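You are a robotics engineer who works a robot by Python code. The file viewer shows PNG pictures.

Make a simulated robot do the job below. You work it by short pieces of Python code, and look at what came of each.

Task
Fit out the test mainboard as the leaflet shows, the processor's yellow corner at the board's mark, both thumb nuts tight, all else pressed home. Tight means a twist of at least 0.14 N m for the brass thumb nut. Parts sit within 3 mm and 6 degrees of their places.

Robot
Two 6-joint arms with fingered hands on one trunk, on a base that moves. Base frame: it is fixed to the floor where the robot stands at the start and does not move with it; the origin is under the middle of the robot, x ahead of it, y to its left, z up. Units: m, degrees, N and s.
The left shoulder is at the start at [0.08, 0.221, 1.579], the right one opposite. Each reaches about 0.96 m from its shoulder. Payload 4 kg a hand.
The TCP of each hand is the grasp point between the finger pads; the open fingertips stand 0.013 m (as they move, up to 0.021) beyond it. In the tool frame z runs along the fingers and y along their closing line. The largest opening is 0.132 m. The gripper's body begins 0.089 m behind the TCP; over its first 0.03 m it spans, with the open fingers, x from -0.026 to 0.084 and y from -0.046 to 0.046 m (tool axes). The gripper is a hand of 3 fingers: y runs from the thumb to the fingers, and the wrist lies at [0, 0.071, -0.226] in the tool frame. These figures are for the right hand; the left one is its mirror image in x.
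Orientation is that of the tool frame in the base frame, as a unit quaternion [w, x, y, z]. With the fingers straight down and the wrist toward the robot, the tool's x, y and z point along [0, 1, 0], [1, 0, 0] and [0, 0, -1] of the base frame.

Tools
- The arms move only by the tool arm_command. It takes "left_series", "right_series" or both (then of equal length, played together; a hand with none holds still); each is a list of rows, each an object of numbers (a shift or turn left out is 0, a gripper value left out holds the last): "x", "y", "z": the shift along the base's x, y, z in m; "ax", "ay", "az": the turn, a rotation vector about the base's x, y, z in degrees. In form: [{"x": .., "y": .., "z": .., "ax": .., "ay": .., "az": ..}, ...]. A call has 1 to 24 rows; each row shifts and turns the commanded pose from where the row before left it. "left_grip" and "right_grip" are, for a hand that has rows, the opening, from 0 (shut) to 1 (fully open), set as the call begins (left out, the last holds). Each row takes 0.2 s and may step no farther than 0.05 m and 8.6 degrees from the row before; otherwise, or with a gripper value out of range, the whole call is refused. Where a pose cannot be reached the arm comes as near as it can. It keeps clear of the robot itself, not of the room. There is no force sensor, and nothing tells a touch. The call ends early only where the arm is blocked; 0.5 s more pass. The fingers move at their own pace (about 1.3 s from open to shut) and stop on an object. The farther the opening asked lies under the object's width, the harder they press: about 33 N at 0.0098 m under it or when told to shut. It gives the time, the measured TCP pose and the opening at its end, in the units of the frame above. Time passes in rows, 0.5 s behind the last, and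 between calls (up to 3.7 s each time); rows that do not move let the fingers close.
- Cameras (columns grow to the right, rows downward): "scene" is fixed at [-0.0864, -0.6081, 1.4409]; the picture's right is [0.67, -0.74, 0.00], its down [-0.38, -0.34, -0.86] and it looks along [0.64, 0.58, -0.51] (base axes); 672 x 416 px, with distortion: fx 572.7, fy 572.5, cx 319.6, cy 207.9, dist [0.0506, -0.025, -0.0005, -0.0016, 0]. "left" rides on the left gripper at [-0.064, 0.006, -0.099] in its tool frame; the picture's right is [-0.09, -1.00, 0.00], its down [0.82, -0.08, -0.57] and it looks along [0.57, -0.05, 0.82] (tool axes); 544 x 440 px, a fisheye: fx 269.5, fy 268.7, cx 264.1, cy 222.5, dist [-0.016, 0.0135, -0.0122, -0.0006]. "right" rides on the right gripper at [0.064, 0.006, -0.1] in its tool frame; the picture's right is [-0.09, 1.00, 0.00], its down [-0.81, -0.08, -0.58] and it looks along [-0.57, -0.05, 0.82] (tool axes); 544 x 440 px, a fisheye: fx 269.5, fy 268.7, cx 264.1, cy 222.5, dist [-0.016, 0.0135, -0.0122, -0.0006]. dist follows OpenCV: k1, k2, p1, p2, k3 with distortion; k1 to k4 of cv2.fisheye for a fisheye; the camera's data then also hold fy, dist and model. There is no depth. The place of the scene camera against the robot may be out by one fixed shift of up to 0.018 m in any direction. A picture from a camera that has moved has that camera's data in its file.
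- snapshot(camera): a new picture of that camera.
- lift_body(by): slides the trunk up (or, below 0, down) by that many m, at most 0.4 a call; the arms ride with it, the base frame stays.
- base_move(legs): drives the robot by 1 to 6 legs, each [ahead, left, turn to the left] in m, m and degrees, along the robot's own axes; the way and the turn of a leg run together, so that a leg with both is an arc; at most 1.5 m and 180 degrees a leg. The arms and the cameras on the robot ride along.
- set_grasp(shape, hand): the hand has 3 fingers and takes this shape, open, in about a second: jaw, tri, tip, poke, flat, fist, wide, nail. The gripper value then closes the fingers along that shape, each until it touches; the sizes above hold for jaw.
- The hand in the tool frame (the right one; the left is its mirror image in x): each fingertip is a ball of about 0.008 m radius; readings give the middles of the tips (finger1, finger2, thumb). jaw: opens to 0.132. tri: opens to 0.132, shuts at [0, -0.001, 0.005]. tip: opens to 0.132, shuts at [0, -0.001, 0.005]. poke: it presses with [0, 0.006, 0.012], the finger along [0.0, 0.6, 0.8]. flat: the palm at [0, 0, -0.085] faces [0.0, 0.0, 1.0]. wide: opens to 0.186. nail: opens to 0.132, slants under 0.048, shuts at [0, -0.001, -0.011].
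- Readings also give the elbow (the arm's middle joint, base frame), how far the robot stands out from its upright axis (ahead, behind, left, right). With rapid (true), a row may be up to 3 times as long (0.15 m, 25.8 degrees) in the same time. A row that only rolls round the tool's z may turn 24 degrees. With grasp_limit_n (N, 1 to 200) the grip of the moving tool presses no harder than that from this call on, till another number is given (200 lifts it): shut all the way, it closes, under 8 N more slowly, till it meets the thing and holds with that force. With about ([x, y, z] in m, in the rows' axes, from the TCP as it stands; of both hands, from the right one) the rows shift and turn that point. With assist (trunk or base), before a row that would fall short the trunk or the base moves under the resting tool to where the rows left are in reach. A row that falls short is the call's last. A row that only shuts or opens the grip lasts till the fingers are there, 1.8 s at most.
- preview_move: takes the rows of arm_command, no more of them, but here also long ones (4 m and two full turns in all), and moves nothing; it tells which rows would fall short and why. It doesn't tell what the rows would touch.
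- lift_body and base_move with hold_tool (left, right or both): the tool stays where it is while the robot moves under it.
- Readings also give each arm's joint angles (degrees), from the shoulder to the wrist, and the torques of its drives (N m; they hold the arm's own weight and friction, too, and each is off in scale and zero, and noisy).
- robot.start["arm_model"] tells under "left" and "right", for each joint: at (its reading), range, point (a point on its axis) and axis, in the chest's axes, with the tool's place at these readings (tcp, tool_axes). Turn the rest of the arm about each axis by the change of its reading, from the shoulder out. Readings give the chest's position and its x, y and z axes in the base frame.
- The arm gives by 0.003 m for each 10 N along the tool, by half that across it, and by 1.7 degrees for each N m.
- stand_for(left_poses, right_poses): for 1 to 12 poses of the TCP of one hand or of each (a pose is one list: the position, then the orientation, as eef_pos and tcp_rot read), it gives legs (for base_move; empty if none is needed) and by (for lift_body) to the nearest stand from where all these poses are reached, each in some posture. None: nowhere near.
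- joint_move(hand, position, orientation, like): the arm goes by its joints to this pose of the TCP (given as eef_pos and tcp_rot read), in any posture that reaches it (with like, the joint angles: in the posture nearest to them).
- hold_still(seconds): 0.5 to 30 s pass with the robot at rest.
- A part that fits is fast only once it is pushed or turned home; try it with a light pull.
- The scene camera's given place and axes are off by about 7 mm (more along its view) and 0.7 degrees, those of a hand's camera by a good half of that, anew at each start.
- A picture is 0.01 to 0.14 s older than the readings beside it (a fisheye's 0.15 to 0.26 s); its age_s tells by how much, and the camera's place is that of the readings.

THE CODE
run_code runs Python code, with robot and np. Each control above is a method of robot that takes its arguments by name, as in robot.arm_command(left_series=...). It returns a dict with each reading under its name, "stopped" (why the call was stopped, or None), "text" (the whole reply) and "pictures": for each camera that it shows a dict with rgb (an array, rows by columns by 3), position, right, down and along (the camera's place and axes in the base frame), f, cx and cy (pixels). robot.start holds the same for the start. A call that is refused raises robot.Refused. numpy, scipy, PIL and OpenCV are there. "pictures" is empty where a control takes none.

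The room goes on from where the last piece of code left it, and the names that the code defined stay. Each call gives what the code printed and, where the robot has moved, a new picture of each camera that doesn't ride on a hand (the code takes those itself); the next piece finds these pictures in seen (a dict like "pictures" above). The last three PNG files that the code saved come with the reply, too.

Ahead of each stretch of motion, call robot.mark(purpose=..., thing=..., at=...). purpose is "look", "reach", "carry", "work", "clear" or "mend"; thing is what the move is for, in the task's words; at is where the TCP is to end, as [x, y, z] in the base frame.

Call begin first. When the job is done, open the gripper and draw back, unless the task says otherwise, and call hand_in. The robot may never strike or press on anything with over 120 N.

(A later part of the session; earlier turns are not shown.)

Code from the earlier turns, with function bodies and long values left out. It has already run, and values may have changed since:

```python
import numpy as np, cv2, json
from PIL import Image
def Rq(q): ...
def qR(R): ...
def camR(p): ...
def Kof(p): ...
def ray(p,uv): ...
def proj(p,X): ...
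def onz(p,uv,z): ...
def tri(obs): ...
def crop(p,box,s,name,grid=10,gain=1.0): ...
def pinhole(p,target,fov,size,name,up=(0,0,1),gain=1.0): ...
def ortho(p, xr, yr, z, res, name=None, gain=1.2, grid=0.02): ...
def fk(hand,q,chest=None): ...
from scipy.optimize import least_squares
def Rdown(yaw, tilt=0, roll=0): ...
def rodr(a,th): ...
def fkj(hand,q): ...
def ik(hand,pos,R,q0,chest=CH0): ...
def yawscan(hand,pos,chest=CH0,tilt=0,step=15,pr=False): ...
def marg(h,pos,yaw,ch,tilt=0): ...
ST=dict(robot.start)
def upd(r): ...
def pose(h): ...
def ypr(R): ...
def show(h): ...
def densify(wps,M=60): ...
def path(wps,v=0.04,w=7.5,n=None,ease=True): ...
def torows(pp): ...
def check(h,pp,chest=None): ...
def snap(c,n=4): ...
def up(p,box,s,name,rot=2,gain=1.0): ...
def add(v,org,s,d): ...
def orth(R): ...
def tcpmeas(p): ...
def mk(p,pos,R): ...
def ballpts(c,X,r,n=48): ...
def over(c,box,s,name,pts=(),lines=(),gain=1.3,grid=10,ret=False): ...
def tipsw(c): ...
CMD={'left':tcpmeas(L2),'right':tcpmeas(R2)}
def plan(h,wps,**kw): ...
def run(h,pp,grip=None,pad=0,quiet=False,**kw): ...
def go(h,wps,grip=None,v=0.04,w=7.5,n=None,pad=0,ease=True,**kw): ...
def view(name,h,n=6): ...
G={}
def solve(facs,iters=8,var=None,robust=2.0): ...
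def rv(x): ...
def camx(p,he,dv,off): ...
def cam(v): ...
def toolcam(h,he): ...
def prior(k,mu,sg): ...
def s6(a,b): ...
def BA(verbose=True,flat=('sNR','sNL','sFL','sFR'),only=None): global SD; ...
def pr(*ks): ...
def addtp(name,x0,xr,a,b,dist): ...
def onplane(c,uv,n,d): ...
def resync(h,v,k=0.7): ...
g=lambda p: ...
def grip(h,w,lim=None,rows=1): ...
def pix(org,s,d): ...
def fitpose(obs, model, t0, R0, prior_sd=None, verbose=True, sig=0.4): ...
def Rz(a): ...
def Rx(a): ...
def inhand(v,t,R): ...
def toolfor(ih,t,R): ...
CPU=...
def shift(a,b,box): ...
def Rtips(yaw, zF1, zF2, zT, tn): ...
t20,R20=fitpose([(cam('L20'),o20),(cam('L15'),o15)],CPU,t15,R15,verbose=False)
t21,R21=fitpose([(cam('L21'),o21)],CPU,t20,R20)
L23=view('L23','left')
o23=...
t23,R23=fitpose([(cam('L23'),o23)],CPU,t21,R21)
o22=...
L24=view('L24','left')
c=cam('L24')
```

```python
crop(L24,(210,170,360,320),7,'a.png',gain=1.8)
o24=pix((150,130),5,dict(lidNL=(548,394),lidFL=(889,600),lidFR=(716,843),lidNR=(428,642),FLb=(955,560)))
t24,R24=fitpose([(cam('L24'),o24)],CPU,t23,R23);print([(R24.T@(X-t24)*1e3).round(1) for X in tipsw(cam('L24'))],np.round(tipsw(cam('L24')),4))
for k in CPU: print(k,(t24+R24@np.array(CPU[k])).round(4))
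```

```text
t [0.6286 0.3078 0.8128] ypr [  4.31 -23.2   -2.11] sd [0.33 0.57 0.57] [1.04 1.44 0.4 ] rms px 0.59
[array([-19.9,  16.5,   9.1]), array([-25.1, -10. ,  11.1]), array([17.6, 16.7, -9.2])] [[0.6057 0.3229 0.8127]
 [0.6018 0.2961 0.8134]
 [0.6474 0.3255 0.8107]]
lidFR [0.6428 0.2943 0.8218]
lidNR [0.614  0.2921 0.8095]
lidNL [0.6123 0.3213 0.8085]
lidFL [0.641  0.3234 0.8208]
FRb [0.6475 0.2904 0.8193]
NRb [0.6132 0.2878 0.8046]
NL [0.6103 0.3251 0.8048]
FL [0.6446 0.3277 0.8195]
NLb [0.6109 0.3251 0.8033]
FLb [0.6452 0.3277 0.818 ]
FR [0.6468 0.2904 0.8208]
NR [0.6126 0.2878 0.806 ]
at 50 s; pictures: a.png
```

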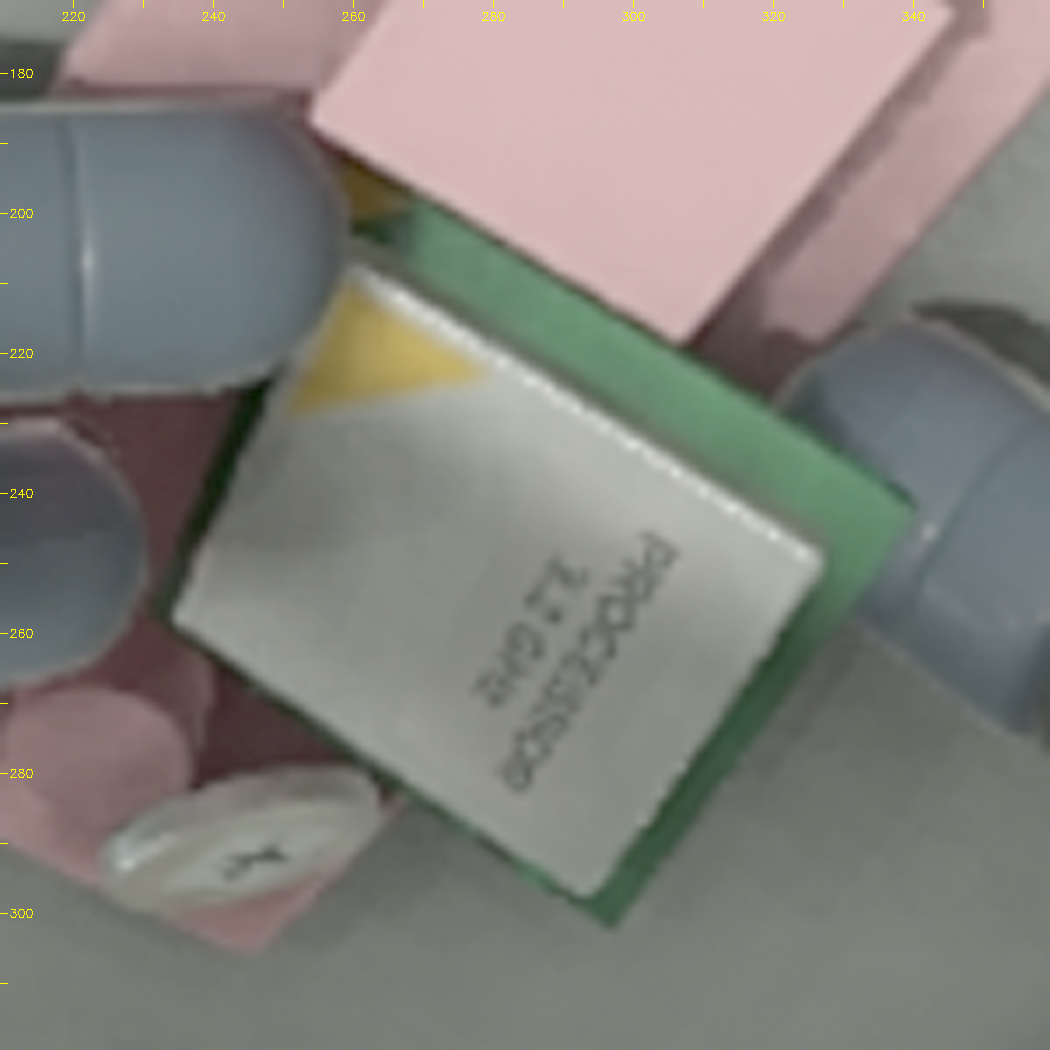

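```python
TH=np.array([0,-0.0326,-0.0122])
def byT(pt,R,tp=TH): return (np.array(pt)-R@tp,R)
CMD['left']=(CMD['left'][0],CMD['left'][1]);p0,R0c=CMD['left'];print(p0+R0c@TH)
T0=p0+R0c@TH
wps=[byT(T0+[0.004,0,0.001],Rdown(-158,11,-2)),byT([0.6615,0.3235,0.8135],Rdown(-156,18,-2)),byT([0.665,0.306,0.8148],Rdown(-155,18,-2))]
pp=plan('left',wps,v=0.007,w=4);print(check('left',pp),check('left',pp+[byT([0.60,0.312,0.8148],Rdown(-155,18,-2))]))
print([np.round([p+R@np.array(t) for t in([-.012,.031,-.0105],[.012,.031,-.0105])],3).tolist() for p,R in pp])
```

```text
[0.64686981 0.32546092 0.81085111]
([8, 7, 7, 7, 7, 8, 9, 11, 11], array([   9.,    9.,    0.,   64.,  -10.,  -52., -160.])) ([8, 7, 7, 7, 7, 8, 9, 11, 11, 8], array([  11.,   -1.,    0.,   76.,   -8.,  -54., -164.]))
[[[0.583, 0.314, 0.815], [0.592, 0.292, 0.814]], [[0.585, 0.314, 0.817], [0.593, 0.291, 0.817]], [[0.588, 0.313, 0.822], [0.596, 0.291, 0.821]], [[0.593, 0.312, 0.826], [0.602, 0.29, 0.825]], [[0.599, 0.31, 0.83], [0.608, 0.288, 0.83]], [[0.602, 0.306, 0.832], [0.611, 0.284, 0.831]], [[0.603, 0.3, 0.833], [0.613, 0.278, 0.832]], [[0.604, 0.294, 0.833], [0.614, 0.272, 0.832]], [[0.605, 0.291, 0.833], [0.615, 0.269, 0.832]]]
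at 50 s; pictures: none, as the robot has not moved
```

```python
wps=[byT(T0+[0.004,0,0.001],Rdown(-158,13,-2)),byT([0.6615,0.3235,0.8135],Rdown(-156,22,-2)),byT([0.665,0.306,0.8150],Rdown(-155,22,-2))]
pp=plan('left',wps,v=0.007,w=4);pp=[pp[0]]+pp
run('left',pp,grip=0.047,pad=2,grasp_limit_n=10)
L25=view('L25','left');c=cam('L25');print(ST['left_fingertips'])
over(c,(130,110,380,320),5,'a.png',pts=[ballpts(c,X,.008) for X in tipsw(c)],gain=1.5);
```

```text
left t53.5 at [0.6329 0.2912 0.8143] err mm [-0.4 -0.5 -1.6] deg [-0.   -0.15 -0.07] w 0.0469 q [9.8, 11.4, 0.0, 60.4, -7.4, -54.8, -162.5] tau [1.17, 12.31, 0.03, 6.33, -0.15, 0.15, -0.18] stopped None
[[-0.0129, 0.0316, -0.0109], [0.0121, 0.0307, -0.011], [0.0002, -0.0329, -0.0122]]
at 54 s; pictures: scene, a.png
```

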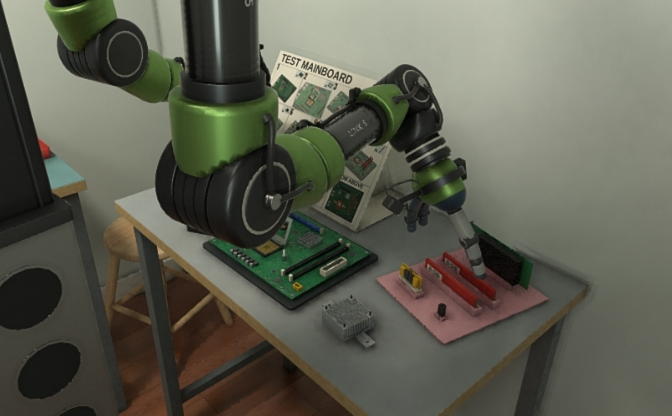

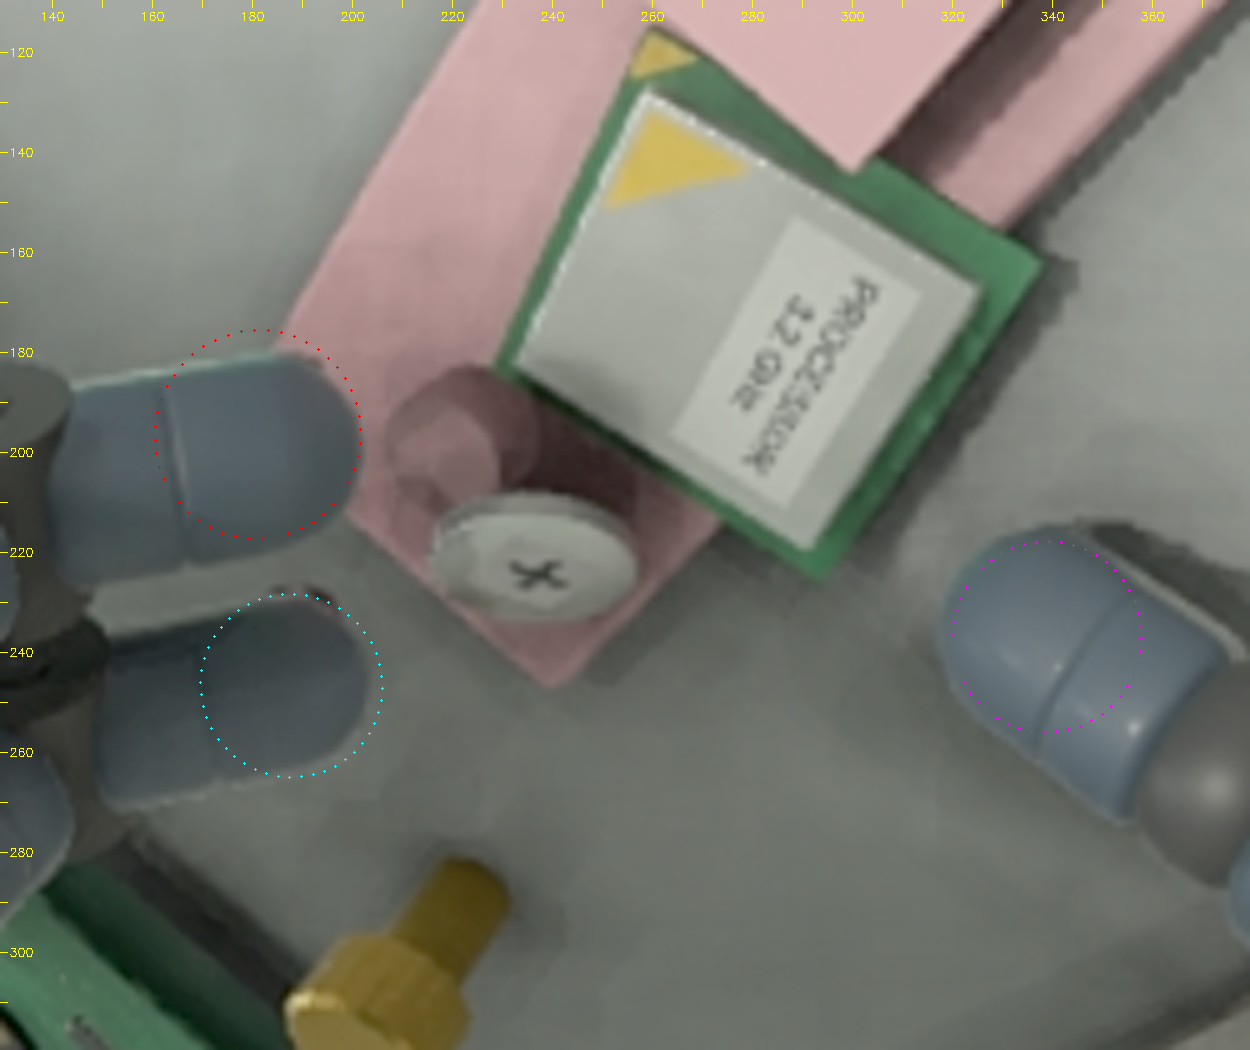

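```python
o25=pix((130,110),5,dict(lidNL=(647,90),lidFL=(982,290),lidFR=(807,550),lidNR=(513,361),FL=(1045,264),FR=(821,582),NR=(493,368),NL=(650,29)))
t25,R25=fitpose([(cam('L25'),o25)],CPU,t24,Rz(3))
for k in('NL','NR','FL','FR'): print(k,(t25+R25@np.array(CPU[k])).round(4))
c=cam('L25');m=pix((130,110),5,dict(pedFR=(851,173),post=(443,450),mFR=(551,688),plus=(538,574),nutAb=(465,902)))
for k,z in dict(pedFR=.8147,post=.8149,mFR=.8056,plus=.8138).items(): print(k,onz(c,m[k],z).round(4))
print(np.round(tipsw(c),4))
over(c,(180,40,400,260),5,'a.png',lines=[[t25+R25@np.array(CPU[k]) for k in('NL','FL','FR','NR','NL')]],gain=1.4);
```

```text
t [0.6284 0.3084 0.8057] ypr [ 4.13  0.47 -0.3 ] sd [0.09 0.26 0.51] [0.72 1.01 0.33] rms px 0.46
NL [0.6084 0.3257 0.8058]
NR [0.6111 0.2884 0.806 ]
FL [0.6457 0.3284 0.8055]
FR [0.6484 0.2911 0.8057]
pedFR [[0.6297 0.328  0.8147]]
post [[0.6132 0.2843 0.8149]]
mFR [[0.6336 0.2593 0.8056]]
plus [[0.6266 0.2783 0.8138]]
[[0.6049 0.2924 0.8369]
 [0.6159 0.27   0.8359]
 [0.665  0.3058 0.8137]]
at 54 s; pictures: a.png
```

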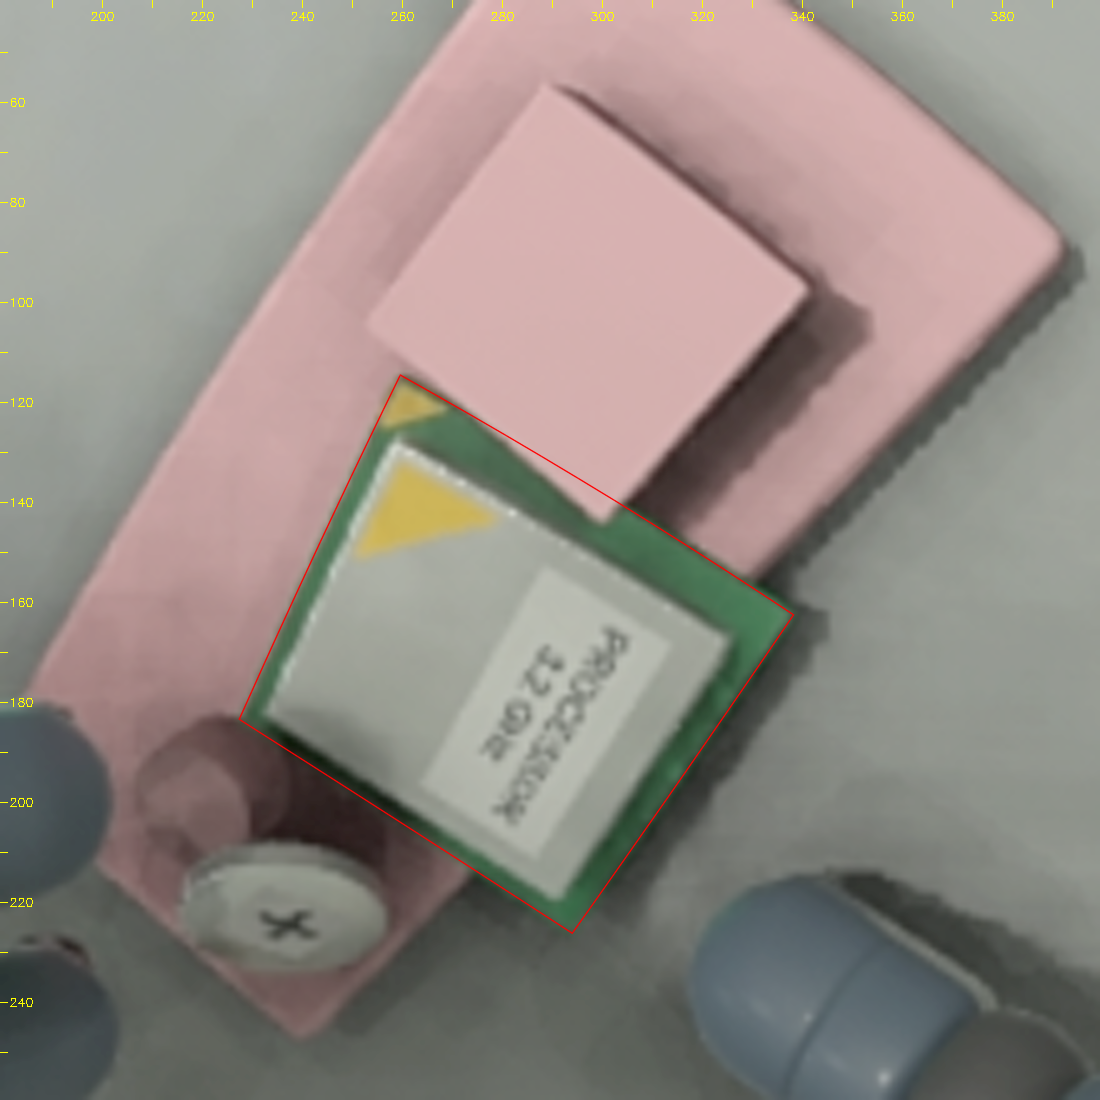

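```python
resync('left','L25',1.0);p0,R0c=CMD['left'];T0=p0+R0c@TH;print(T0)
zT=t25[2]+0.0074
robot.mark(purpose='mend',thing='processor (slide it clear of block and post)',at=list(byT([0.606,0.311,zT],R0c)[0]))
go('left',[byT([0.654,0.3058,zT],R0c),byT([0.607,0.3108,zT],R0c)],v=0.008,pad=2)
L26=view('L26','left');c=cam('L26');print(ST['left_fingertips'])
over(c,(150,90,400,320),5,'a.png',pts=[ballpts(c,X,.008) for X in tipsw(c)],gain=1.4);
```

```text
resync [-0.32 -0.12 -1.28] [-0.09 -0.13 -0.09]
[0.6647011  0.30583092 0.81377138]
left t55.8 at [0.5767 0.2962 0.8143] err mm [ 1.4 -0.3  0.3] deg [ 0.02 -0.12  0.03] w 0.0478 q [12.1, 2.1, 0.0, 72.0, -6.4, -56.7, -165.4] tau [1.08, 9.0, 0.86, 5.92, -0.33, -0.07, -0.13] stopped None
[[-0.0129, 0.0316, -0.0109], [0.0121, 0.0307, -0.011], [0.0002, -0.0329, -0.0122]]
at 56 s; pictures: scene, a.png
```

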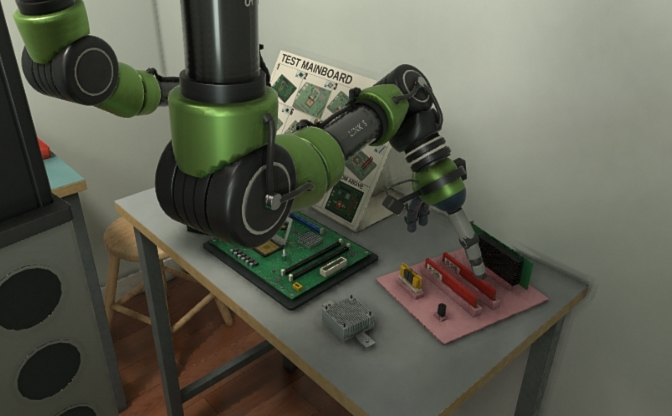

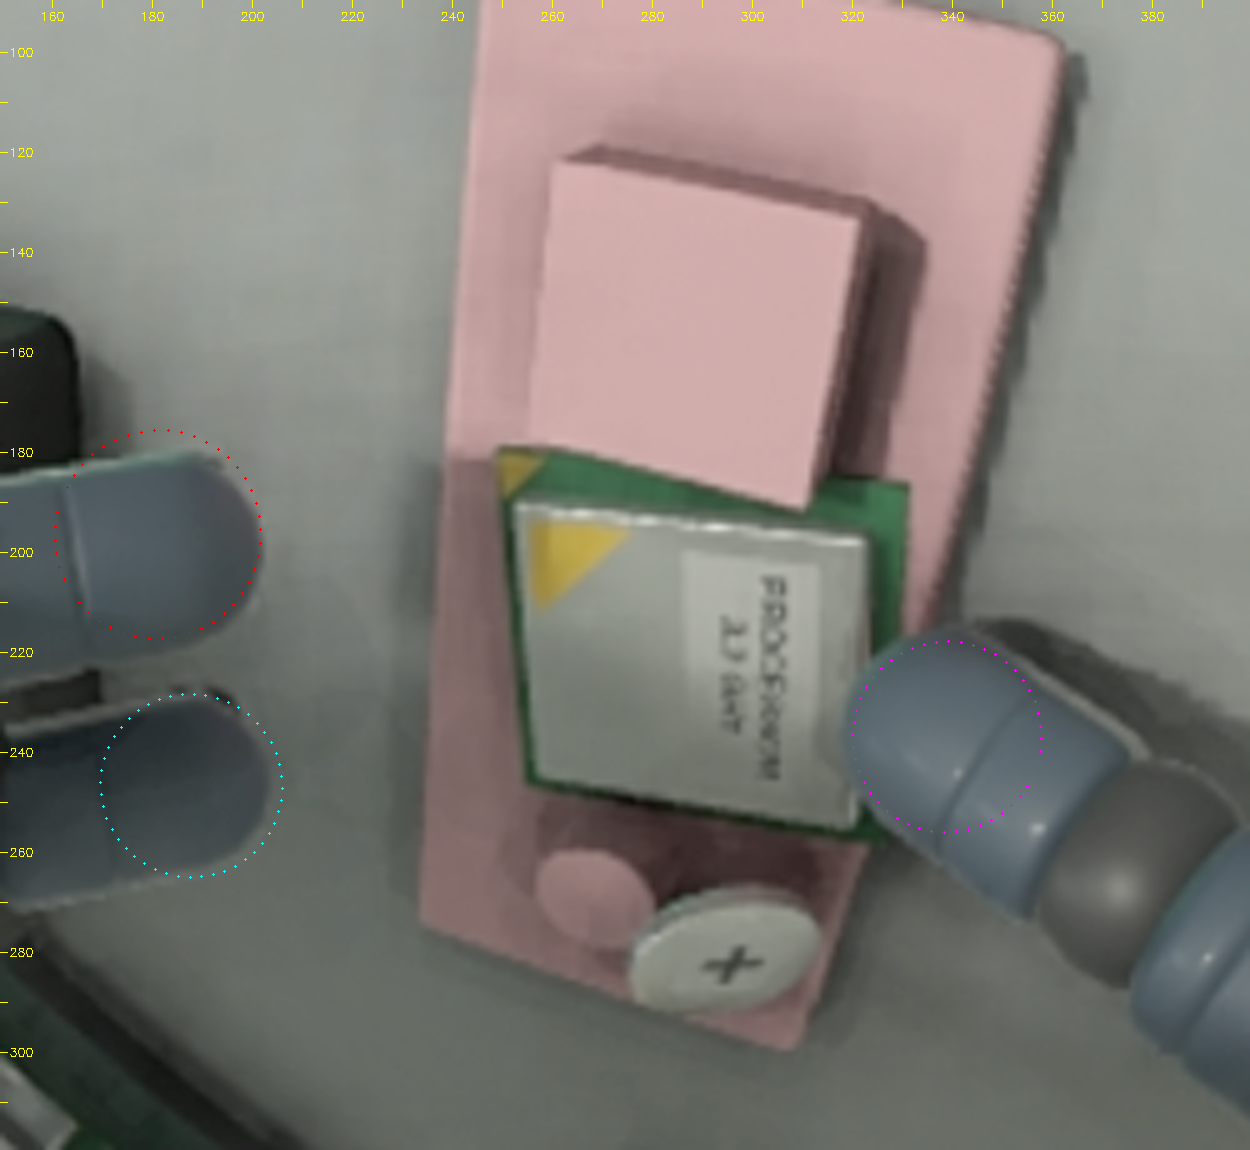

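```python
o26=pix((150,90),5,dict(lidNL=(514,501),lidFL=(868,538),lidFR=(855,833),lidNR=(537,780),FL=(908,487),NR=(526,781),NL=(497,452)))
t26,R26=fitpose([(cam('L26'),o26)],CPU,t25,Rz(22))
c=cam('L26');m=pix((150,90),5,dict(pedFR=(806,511),pedFL=(860,218),pedNL=(554,163),post=(595,898),mFR=(797,1051),mNR=(419,922),mFL=(1066,38),plus=(733,963)))
M={}
for k,z in dict(pedFR=.8147,pedFL=.8147,pedNL=.8147,post=.8149,mFR=.8056,mNR=.8056,mFL=.8056,plus=.8138).items(): M[k]=onz(c,m[k],z)[0];print(k,M[k].round(4))
print('mat centre',(M['mNR']+M['mFL'])/2,'was',(G['mNR']+G['mFL'])/2,'yaw',np.degrees(np.arctan2(*(M['mFL']-M['mFR'])[[1,0]]))-90)
print([(R26.T@(X-t26)*1e3).round(1) for X in tipsw(c)])
```

```text
t [0.589  0.2975 0.808 ] ypr [34.85 -1.37 -1.36] sd [0.13 0.51 0.73] [0.96 0.8  0.32] rms px 0.79
pedFR [0.5878 0.3192 0.8147]
pedFL [0.5778 0.3408 0.8147]
pedNL [0.5566 0.3307 0.8147]
post [0.5959 0.272  0.8149]
mFR [0.6264 0.2617 0.8056]
mNR [0.5838 0.2422 0.8056]
mFL [0.582  0.3599 0.8056]
plus [0.6108 0.2748 0.8138]
mat centre [0.58290703 0.30106176 0.8056    ] was [0.62140043 0.31385128 0.80492851] yaw 24.34145963509316
[array([-32.6,  21.6,  30.6]), array([-36.3,  -3. ,  29.1]), array([23.9, -1.1,  5.5])]
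at 56 s; pictures: none, as the robot has not moved
```

```python
p0,R0c=CMD['left']
tg=np.array([0.584,0.2935,0.846])
wps=[(p0+[0.003,0.001,0.016],R0c),(np.array([0.582,0.295,0.846]),Rdown(-62,6,0)),(tg,Rdown(33,7,0))]
pp=plan('left',wps,w=8.55,ease=False);print(len(pp),check('left',pp))
robot.mark(purpose='mend',thing='processor (stand it up for a grip on its faces)',at=list(tg))
print(robot.preview_move(left_series=torows(pp))['text'][:100])
run('left',pp)
upd(robot.set_grasp(shape='jaw',hand='left'))
grip('left',0.036,rows=1);upd(robot.hold_still(seconds=0.5))
L27=view('L27','left');c=cam('L27');print(ST['left_fingertips'])
over(c,(150,70,380,290),5,'a.png',pts=[ballpts(c,X,.008) for X in tipsw(c)],lines=[[t26+R26@np.array(CPU[k]) for k in('NL','FL','FR','NR','NL')]],gain=1.4);
```

```text
24 ([6, 12, 22, 32, 41, 46, 43, 39, 35, 31, 27, 23, 19, 16, 13, 10, 7, 5, 4, 3, 2, 2, 3, 4], array([  14.,    5.,    0.,   74.,   11., -110.,   20.]))
every row is in reach
left fingertips at the last pose, as now bent (base frame): [[0.615, 0.301, 0.
left t60.9 at [0.5836 0.2948 0.8463] err mm [-0.4  1.3  0.3] deg [0.21 0.29 0.04] w 0.0465 q [13.9, 5.1, 0.0, 73.5, 10.7, -109.9, 20.1] tau [1.44, 9.74, 0.6, 6.36, 0.16, -0.28, -0.13] stopped None
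left t64.1 w 0.0352 tips [[-0.0119, 0.0258, 0.0053], [0.0116, 0.0266, 0.0053], [0.0006, -0.0268, 0.0035]] at [0.5838, 0.2948, 0.8463] stopped None
[[-0.0119, 0.0258, 0.0053], [0.0116, 0.0266, 0.0053], [0.0006, -0.0268, 0.0035]]
at 65 s; pictures: scene, a.png
```

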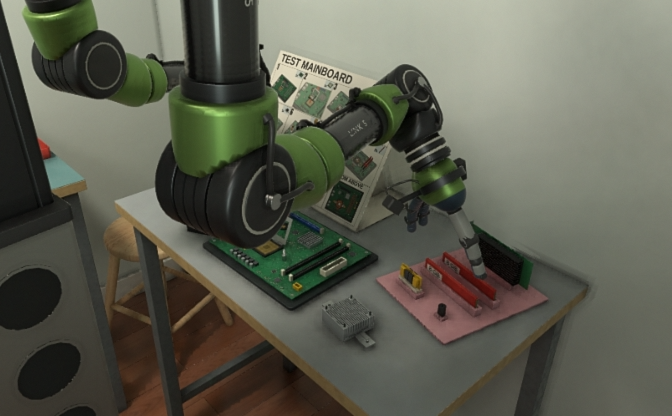

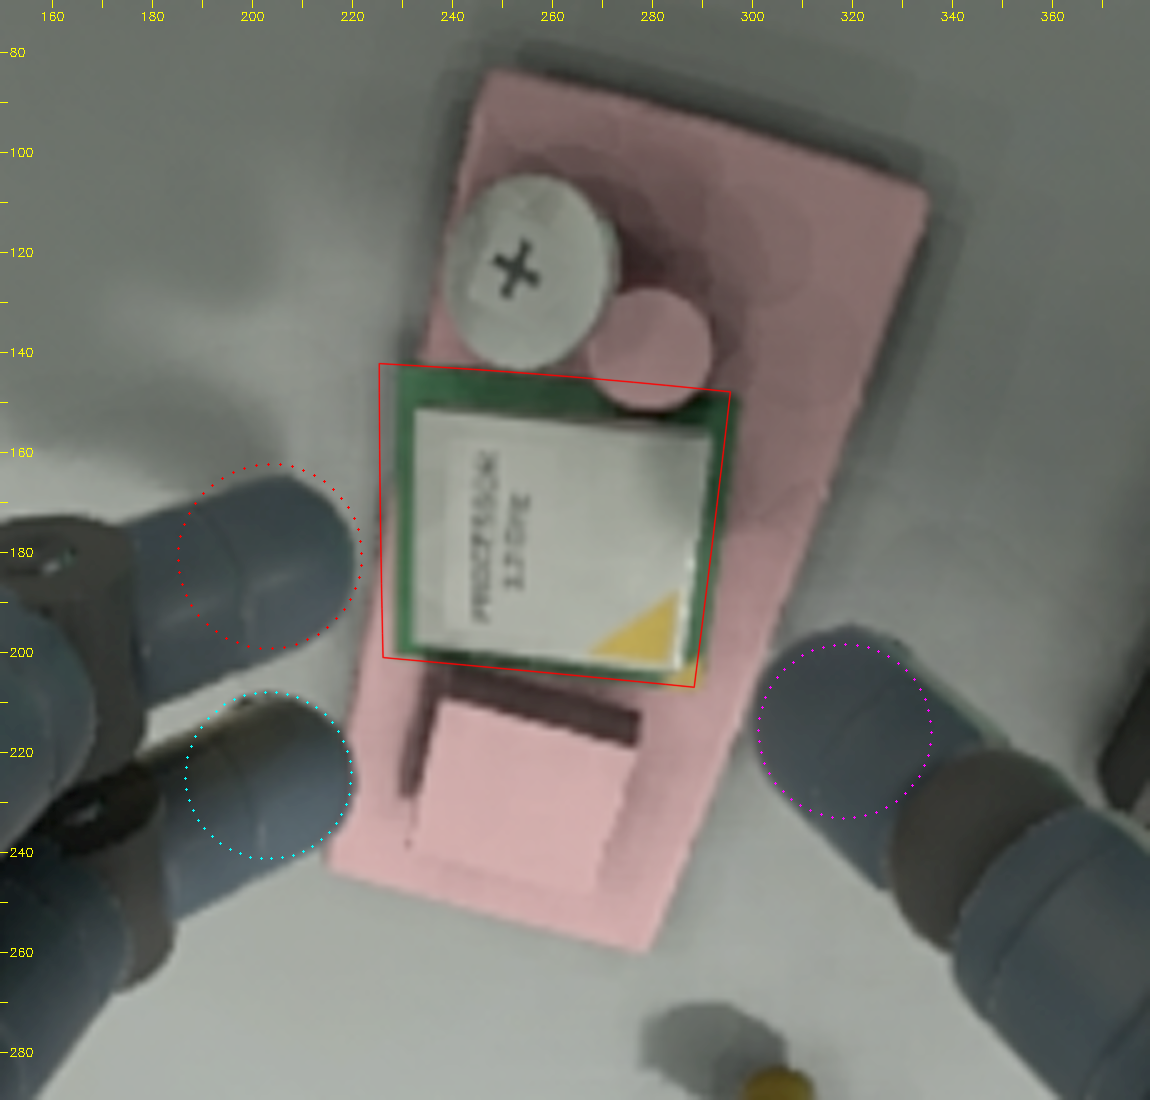

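```python
o27=pix((150,70),5,dict(lidFR=(416,407),lidNR=(714,438),lidNL=(681,670),lidFL=(413,644),FRb=(397,364),NL=(699,689),FL=(395,655)))
t27,R27=fitpose([(cam('L27'),o27)],CPU,np.r_[t26[:2],.8072],Rz(34),prior_sd=[1,1,1,.005,.005,1])
c=cam('L27');m=pix((150,70),5,dict(mFR=(489,67),mNR=(930,194),mFL=(326,868),mNL=(649,953)))
zm=t27[2]-0.0016;M={k:onz(c,m[k],zm)[0] for k in m};print({k:v.round(4) for k,v in M.items()})
ey=M['mFL']-M['mFR'];ey/=np.linalg.norm(ey);ex=np.array([ey[1],-ey[0],0]);print('mat yaw',np.degrees(np.arctan2(ex[1],ex[0])))
print('overhang',[round(((t27+R27@np.array(CPU[k])-M['mFR'])@ex)*1e3,1) for k in('FR','FL')])
resync('left','L27',1.0)
TJ=np.array([0,-0.0264,0.0038]);Rp=Rdown(27,7,0)
cpt=t27+R27@np.array([-0.0187,0.004,0]);zT=t27[2]+0.0076
A=np.r_[(cpt-0.0105*ex)[:2],zT];B=np.r_[(cpt+(0.009-0.0052)*ex)[:2],zT]
for X in(A,B):
    p,R=byT(X,Rp,TJ);print([((R27.T@(p+R@np.array(t)-t27))*1e3).round(1) for t in([-.012,.026,.0053],[.012,.026,.0053],TJ)])
```

```text
t [0.5875 0.2977 0.8062] ypr [34.61 -0.09 -0.09] sd [0.18 0.51 0.94] [0.28 0.32 0.34] rms px 0.44
{'mFR': array([0.6252, 0.2608, 0.8046]), 'mNR': array([0.5828, 0.2418, 0.8046]), 'mFL': array([0.5804, 0.3597, 0.8046]), 'mNL': array([0.5379, 0.3403, 0.8046])}
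mat yaw 24.392587732665636
overhang [np.float64(2.6), np.float64(-4.0)]
resync [-0.11  0.93  0.11] [ 0.22  0.24 -0.05]
[array([ 21.1, -13. ,  12.4]), array([24.3, 10.8, 12.5]), array([-29. ,   5.8,   7.7])]
[array([ 35.2, -15.5,  12.4]), array([38.4,  8.3, 12.4]), array([-14.9,   3.3,   7.6])]
at 65 s; pictures: none, as the robot has not moved
```

```python
go('left',[byT(A+[0,0,0.012],Rp,TJ),byT(A,Rp,TJ),byT(B,Rp,TJ)],v=0.006,pad=2)
L28=view('L28','left');c=cam('L28');print(ST['left_fingertips'])
over(c,(150,70,380,290),5,'a.png',pts=[ballpts(c,X,.008) for X in tipsw(c)],lines=[[t27+R27@np.array(CPU[k]) for k in('NL','FL','FR','NR','NL')],[M[k] for k in('mFR','mNR','mNL','mFL','mFR')]],gain=1.4);
```

```text
left t66.9 at [0.5964 0.303  0.822 ] err mm [ 0.2 -0.6  1.2] deg [-0.29  0.01  0.35] w 0.0364 q [14.5, 9.3, 0.0, 63.7, 7.4, -105.2, 12.7] tau [1.06, 11.79, 0.5, 5.68, 0.0, -0.29, -0.21] stopped None
[[-0.0119, 0.0258, 0.0053], [0.0116, 0.0266, 0.0053], [-0.0003, -0.026, 0.0045]]
at 67 s; pictures: scene, a.png
```

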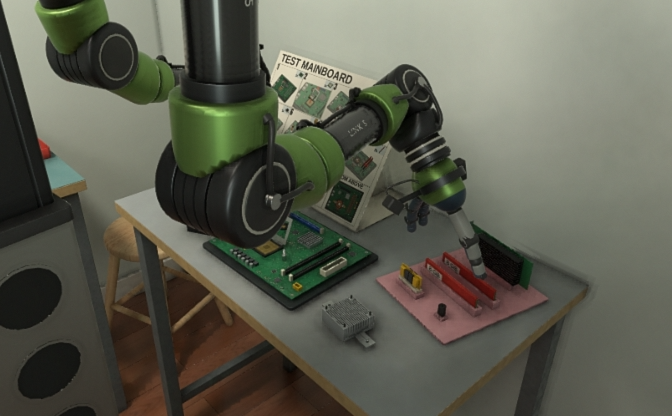

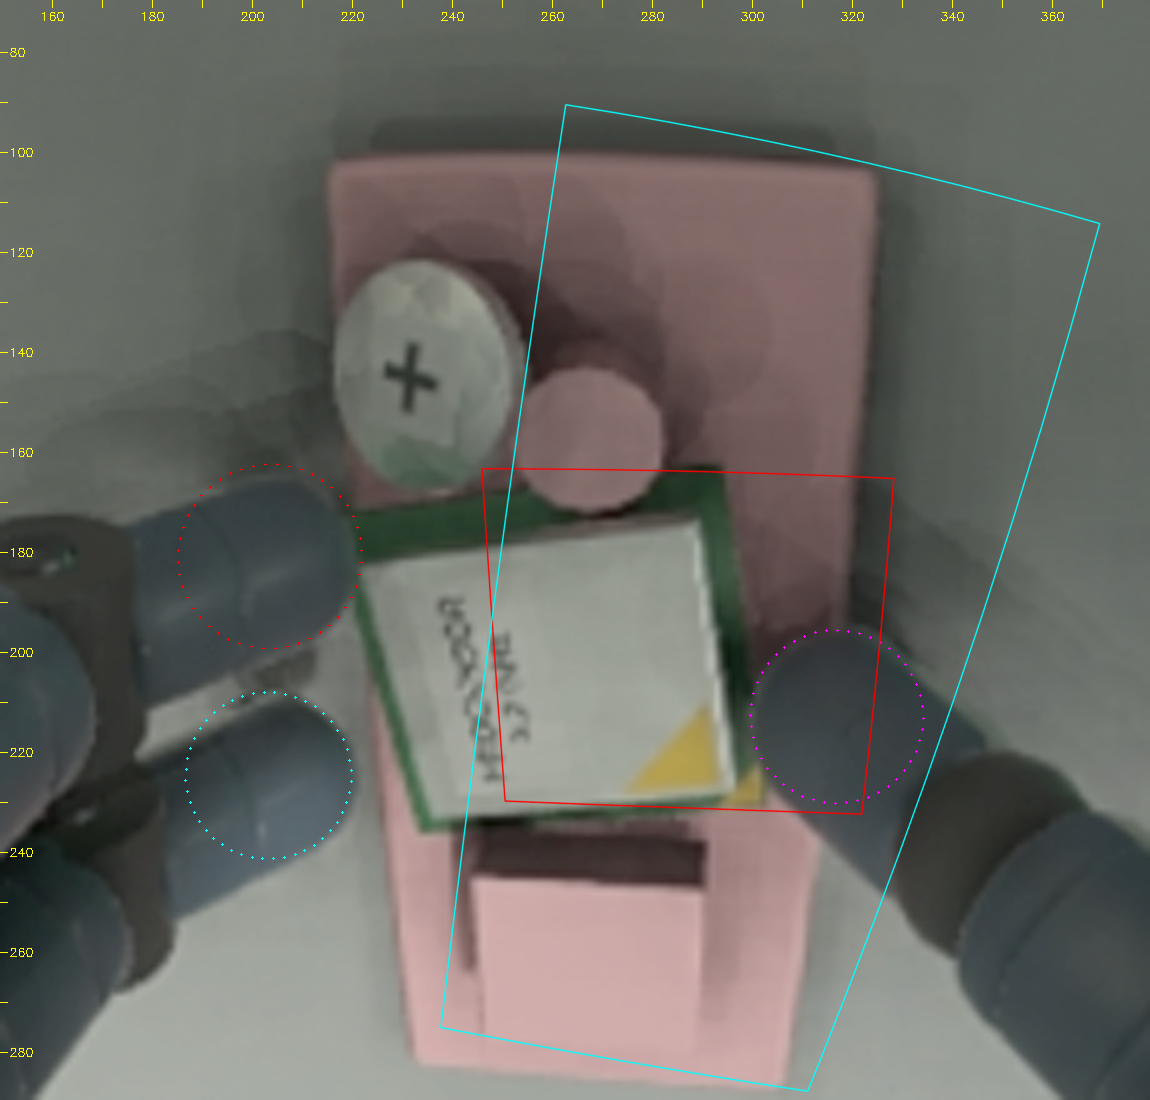

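```python
from scipy.ndimage import map_coordinates,gaussian_filter
def lin(p): return (p['rgb']/255.)
def edgepts(c,A,B,n=14,rng=3.0,lo=0.12,hi=0.88,chan=None,sign=0):
    # strongest colour edge across the projected segment, sub-pixel
    im=c.get('_f')
    if im is None: im=c['rgb'].astype(float)
    s=np.linspace(lo,hi,n)[:,None];X=np.array(A)*(1-s)+np.array(B)*s;uv=proj(c,X);d=proj(c,X+1e-4*(np.array(B)-A)/np.linalg.norm(np.array(B)-A))-uv
    d/=np.linalg.norm(d,axis=1,keepdims=True);nr=np.c_[-d[:,1],d[:,0]];t=np.arange(-rng-1,rng+1.01,0.25);out=[]
    for u,nn,dd in zip(uv,nr,d):
        pr_=0
        for w in(-1,0,1):
            q=u+t[:,None]*nn+w*dd
            pr_=pr_+np.array([map_coordinates(im[...,k],[q[:,1],q[:,0]],order=1,mode='nearest') for k in range(3)]).T/3
        g_=pr_[4:]-pr_[:-4];tt=t[2:-2]
        mag=np.linalg.norm(g_,axis=1) if chan is None else g_@np.array(chan,float)
        if chan is not None: mag=np.abs(mag) if sign==0 else np.maximum(sign*mag,0)
        i=np.argmax(mag);a=max(i-4,0);b=min(i+5,len(mag));w=np.maximum(mag[a:b]-0.5*mag[i],0)
        if w.sum()<1e-6 or i in(0,len(mag)-1): continue
        out.append((u+nn*(tt[a:b]@w/w.sum()),nn,mag[i]))
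    return out
def fitedges(views,segs,x0,build,prior_sd,iters=3,rng=3.0,verbose=True):
    # views: list of cams; segs: per view list of (name a, name b, lo, hi); build(x,i)->dict of world points
    x=np.array(x0,float)
    for it in range(iters):
        E=[]
        for i,(c,sg) in enumerate(zip(views,segs)):
            W=build(x,i)
            for a,b,lo,hi in sg:
                e=edgepts(c,W[a],W[b],lo=lo,hi=hi,rng=rng if it==0 else 2.0)
                if e: E.append((i,a,b,ray(c,[q[0] for q in e]),np.array([q[2] for q in e])))
        def f(x):
            Ws=[build(x,i) for i in range(len(views))];r=[]
            for i,a,b,rs,mg in E:
                o=views[i]['position'];n=np.cross(Ws[i][a]-o,Ws[i][b]-o);n/=np.linalg.norm(n);r.append(rs@n*269.5/0.4*np.minimum(mg/12,1))
            return np.concatenate(r+[(x-x0)/prior_sd])
        s=least_squares(f,x,x_scale=1e-3,loss='soft_l1');x=s.x
    sd=np.sqrt(np.diag(np.linalg.pinv(s.jac.T@s.jac)))
    if verbose:
        k=0;o=[]
        for i,a,b,rs,mg in E: o.append('%d%s-%s %.2f'%(i,a,b,0.4*np.median(s.fun[k:k+len(rs)])));k+=len(rs)
        print(o)
    return x,sd
def cpum(a=.0187,bx=.0157,by=.0146,h=.0026,t=.0016):
    d={}
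    for nm,sx,sy in(('FR',1,-1),('NR',-1,-1),('NL',-1,1),('FL',1,1)):
        d[nm]=np.array([sx*a,sy*a,0]);d[nm+'b']=np.array([sx*a,sy*a,-t]);d['lid'+nm]=np.array([sx*bx,sy*by,h]);d['lid'+nm+'b']=np.array([sx*bx,sy*by,0])
    return d
o28=pix((150,70),5,dict(lidNR=(701,521),lidNL=(738,791),lidFL=(437,820),NRb=(722,466),NL=(763,804),FL=(421,832)))
t28,R28=fitpose([(cam('L28'),o28)],CPU,np.r_[t27[:2]+[.011,.005],.8072],Rz(40),prior_sd=[1,1,1,.005,.005,1])
print([(R28.T@(X-t28)*1e3).round(1) for X in tipsw(cam('L28'))],np.round(tipsw(cam('L28')),4),CMD['left'][0]+CMD['left'][1]@TJ)
c=cam('L28');m=pix((150,70),5,dict(mFR=(329,161),mNR=(878,170),mFL=(414,1064),mNL=(785,1087)))
for z in(.8046,.8056,.8066):
    M={k:onz(c,m[k],z)[0] for k in m};print(z,[np.linalg.norm(M[a]-M[b]).round(4) for a,b in(('mFR','mNR'),('mFL','mNL'),('mFR','mFL'),('mNR','mNL'))])
# size of the processor from the two opposite views taken at rest (L15, L20)
def build(x,i):
    R=rv(x[3:6])@R20;return {k:t20+x[:3]+R@v for k,v in cpum(*x[6:11]).items()}
sg15=[('lidFR','lidNR',.1,.7),('lidNR','lidNL',.1,.9),('lidNL','lidFL',.1,.9),('lidFL','lidFR',.1,.9),('FRb','NRb',.05,.5),('NR','NL',.3,.9),('NL','FL',.1,.9),('FL','FR',.1,.9)]
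sg20=[('lidFR','lidNR',.1,.9),('lidNR','lidNL',.1,.9),('lidNL','lidFL',.1,.9),('lidFL','lidFR',.1,.9),('NLb','FLb',.1,.9),('NR','NL',.1,.8),('FL','FR',.1,.9)]
x,sd=fitedges([cam('L15'),cam('L20')],[sg15,sg20],np.r_[np.zeros(6),.0187,.0157,.0146,.0026,.0016],build,np.r_[[.005]*3,[.05]*3,[.001]*5])
print((x*1e3).round(2),(sd*1e3).round(2))
```

```text
t [0.5962 0.3068 0.8057] ypr [ 4.305e+01 -1.100e-01  1.000e-02] sd [0.27 0.55 0.89] [0.3  0.29 0.43] rms px 0.52
[array([ 20. , -21.7,  13.6]), array([27.1,  0.7, 13.6]), array([-26.5,   3.4,   8.2])] [[0.6256 0.3046 0.8194]
 [0.6155 0.3259 0.8194]
 [0.5745 0.2912 0.8139]] [0.57331372 0.2919091  0.81377316]
0.8046 [np.float64(0.0469), np.float64(0.0473), np.float64(0.1101), np.float64(0.1093)]
0.8056 [np.float64(0.0465), np.float64(0.0469), np.float64(0.1091), np.float64(0.1083)]
0.8066 [np.float64(0.0461), np.float64(0.0465), np.float64(0.1082), np.float64(0.1074)]
['0lidFR-lidNR -0.11', '0lidNR-lidNL 0.29', '0lidNL-lidFL 0.15', '0lidFL-lidFR 0.31', '0FRb-NRb 0.02', '0NR-NL 0.33', '0NL-FL -0.13', '0FL-FR -0.18', '1lidFR-lidNR -0.11', '1lidNR-lidNL -0.64', '1lidNL-lidFL -0.00', '1lidFL-lidFR -0.12', '1NLb-FLb 0.22', '1NR-NL -0.65', '1FL-FR 0.20']
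[-2.000e-02  1.700e-01 -3.100e-01  3.090e+00 -2.891e+01 -1.167e+01
  1.865e+01  1.566e+01  1.459e+01  3.190e+00  6.700e-01] [0.03 0.06 0.19 4.13 5.63 2.8  0.06 0.04 0.03 0.2  0.33]
at 67 s; pictures: none, as the robot has not moved
```

```python
CPU=cpum(.01865,.01566,.01459,.0031,.0011)
M={k:onz(c,m[k],.8057)[0] for k in m}
ey=M['mFL']-M['mFR'];ey/=np.linalg.norm(ey);ex=np.array([ey[1],-ey[0],0]);print('mat yaw',np.degrees(np.arctan2(ex[1],ex[0])))
p0,R0c=CMD['left'];T0=p0+R0c@TJ
Rp2=Rdown(35,7,0)
go('left',[byT(T0+[0,0,0.0018],R0c,TJ),byT(T0+[0,0,0.0018]+0.0135*ex+0.002*ey,Rp2,TJ)],v=0.004,w=4,pad=2)
L29=view('L29','left');c=cam('L29');print(ST['left_fingertips'])
over(c,(150,70,380,290),5,'a.png',pts=[ballpts(c,X,.008) for X in tipsw(c)],lines=[[t28+R28@np.array(CPU[k]) for k in('NL','FL','FR','NR','NL')],[M[k] for k in('mFR','mNR','mNL','mFL','mFR')]],gain=1.5);
```

```text
mat yaw 33.2229838334253
left t68.5 at [0.6033 0.3166 0.8234] err mm [-1.3  0.9  0.8] deg [-0.1   0.09 -0.13] w 0.0371 q [16.6, 10.8, 0.0, 62.0, 10.3, -104.2, 18.1] tau [1.27, 12.21, 0.32, 5.83, -0.16, -0.35, -0.13] stopped None
[[-0.0119, 0.0258, 0.0053], [0.0116, 0.0266, 0.0053], [0.0, -0.0277, 0.0047]]
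at 69 s; pictures: scene, a.png
```

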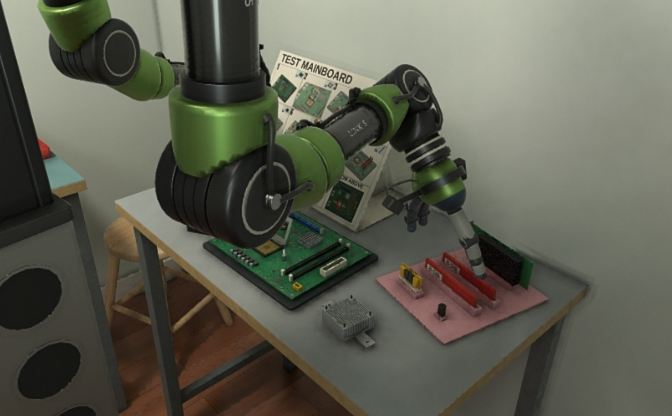

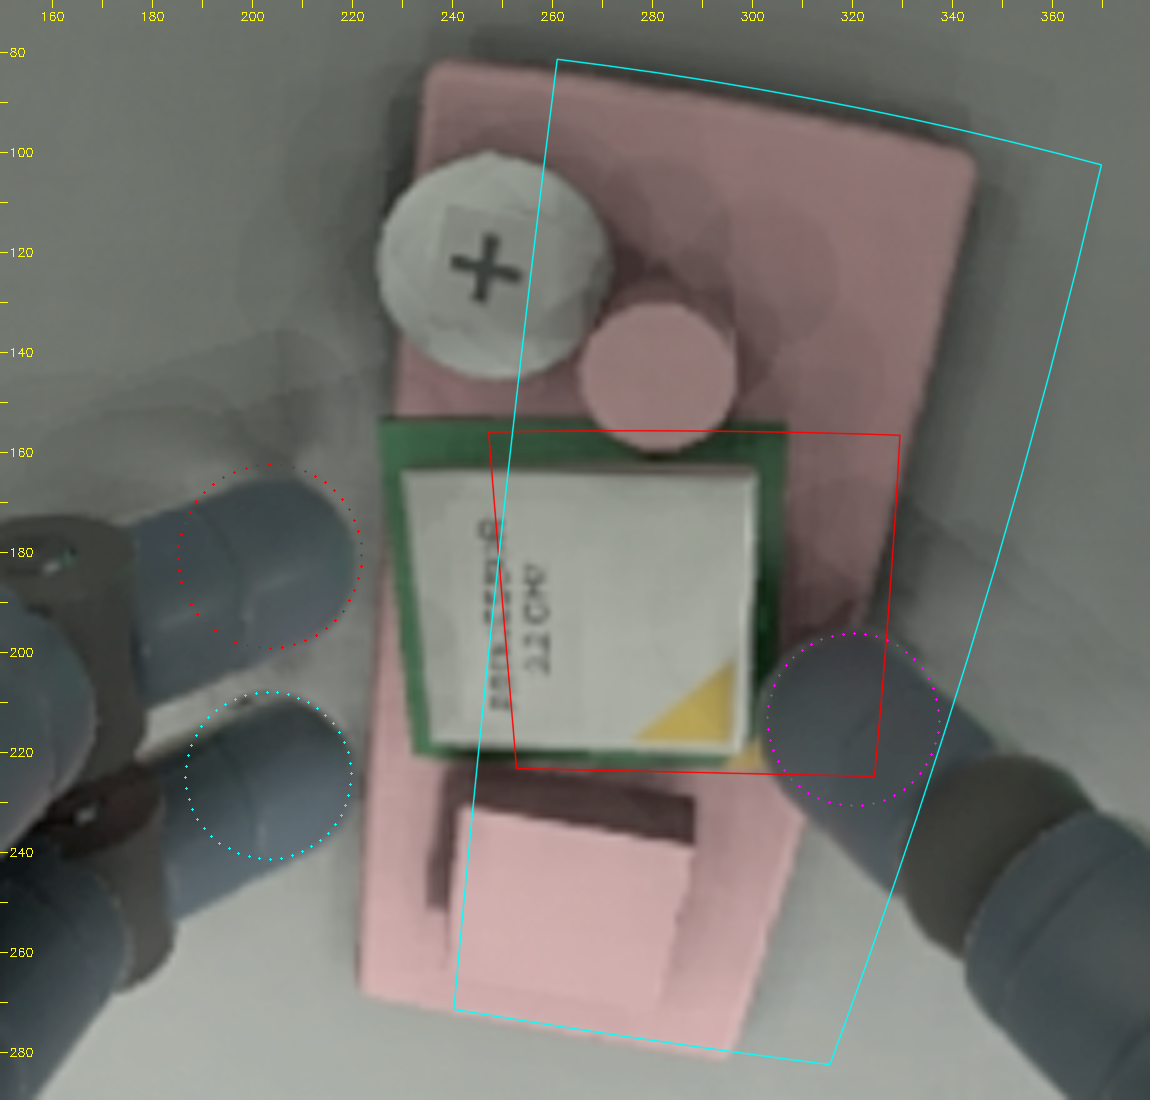

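```python
o29=pix((150,70),5,dict(lidFR=(402,470),lidNR=(757,475),lidNL=(745,748),lidFL=(432,741),FRb=(378,419),NRb=(788,423),FL=(414,755)))
t29,R29=fitpose([(cam('L29'),o29)],CPU,np.r_[t28[:2]+[.009,.005],.8068],Rz(40),prior_sd=[1,1,1,.005,.005,1])
c=cam('L29');m=pix((150,70),5,dict(mFR=(429,59),mNR=(980,153),mFL=(358,993),mNL=(730,1062)));m2=pix((150,70),5,dict(pedFR=(459,805),pedNR=(697,847),post=(658,377),pedNL=(655,1013)))
M={k:onz(c,m[k],.8056)[0] for k in m};M.update({k:onz(c,m2[k],.8147)[0] for k in m2})
ey=M['mFL']-M['mFR'];ey/=np.linalg.norm(ey);ex=np.array([ey[1],-ey[0],0]);myaw=np.degrees(np.arctan2(ex[1],ex[0]));print('mat yaw',myaw,(M['mNR']+M['mFL'])/2)
Rm=Rz(myaw)
for k in M: print(k,(Rm.T@(M[k]-t29)*1e3).round(1))
for k in('FR','FL','NR','NL'): print(k,(Rm.T@R29@CPU[k]*1e3).round(1))
print([(Rm.T@(X-t29)*1e3).round(1) for X in tipsw(c)],CMD['left'][0]-c['tcp'][0])
```

```text
t [0.6049 0.3127 0.8067] ypr [ 4.23e+01 -4.00e-02 -1.30e-01] sd [0.16 0.25 0.5 ] [0.28 0.31 0.25] rms px 0.39
mat yaw 32.53226311162222 [0.59936572 0.31551418 0.8056    ]
mFR [ 20.2 -48.7  -1.1]
mNR [-26.5 -48.8  -1.1]
mFL [20.2 59.5 -1.1]
mNL [-26.6  60.1  -1.1]
pedFR [ 9.  20.8  8. ]
pedNR [-15.   20.8   8. ]
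post [ -3.2 -26.    8. ]
pedNL [-15.   44.6   8. ]
FR [ 21.5 -15.2   0.1]
FL [15.2 21.5 -0. ]
NR [-15.2 -21.5   0. ]
NL [-21.5  15.2  -0.1]
[array([27.2, -6.6, 13.7]), array([27. , 16.9, 13.8]), array([-26.4,   3.1,   7.8])] [ 1.54154622e-03 -7.53954088e-04 -2.98609052e-06]
at 69 s; pictures: none, as the robot has not moved
```

```python
def circ(C,r,n=40,R=None):
    t=np.linspace(0,2*np.pi,n);X=r*np.c_[np.cos(t),np.sin(t),0*t]
    return np.array(C)+(X if R is None else X@R.T)
ims=[]
for v,k in(('L5c','nutB'),('L7','nutB'),('L20','nutB'),('L20','nutA')):
    c=cam(v);C=G[k];u=proj(c,[C[0],C[1],.812])[0].astype(int)
    ims.append(over(c,(max(u[0]-40,0),max(u[1]-35,0),max(u[0]-40,0)+80,max(u[1]-35,0)+80),7,'a.png',lines=[circ(C,.01),circ([C[0],C[1],.800],.005),circ([C[0],C[1],.803],.005)],gain=1.6))
Image.fromarray(np.vstack([np.hstack(ims[:2]),np.hstack(ims[2:])])).save('a.png')
crop(L29,(285,175,365,255),12,'b.png',gain=2.2)
```

```text
at 69 s; pictures: a.png, b.png
```

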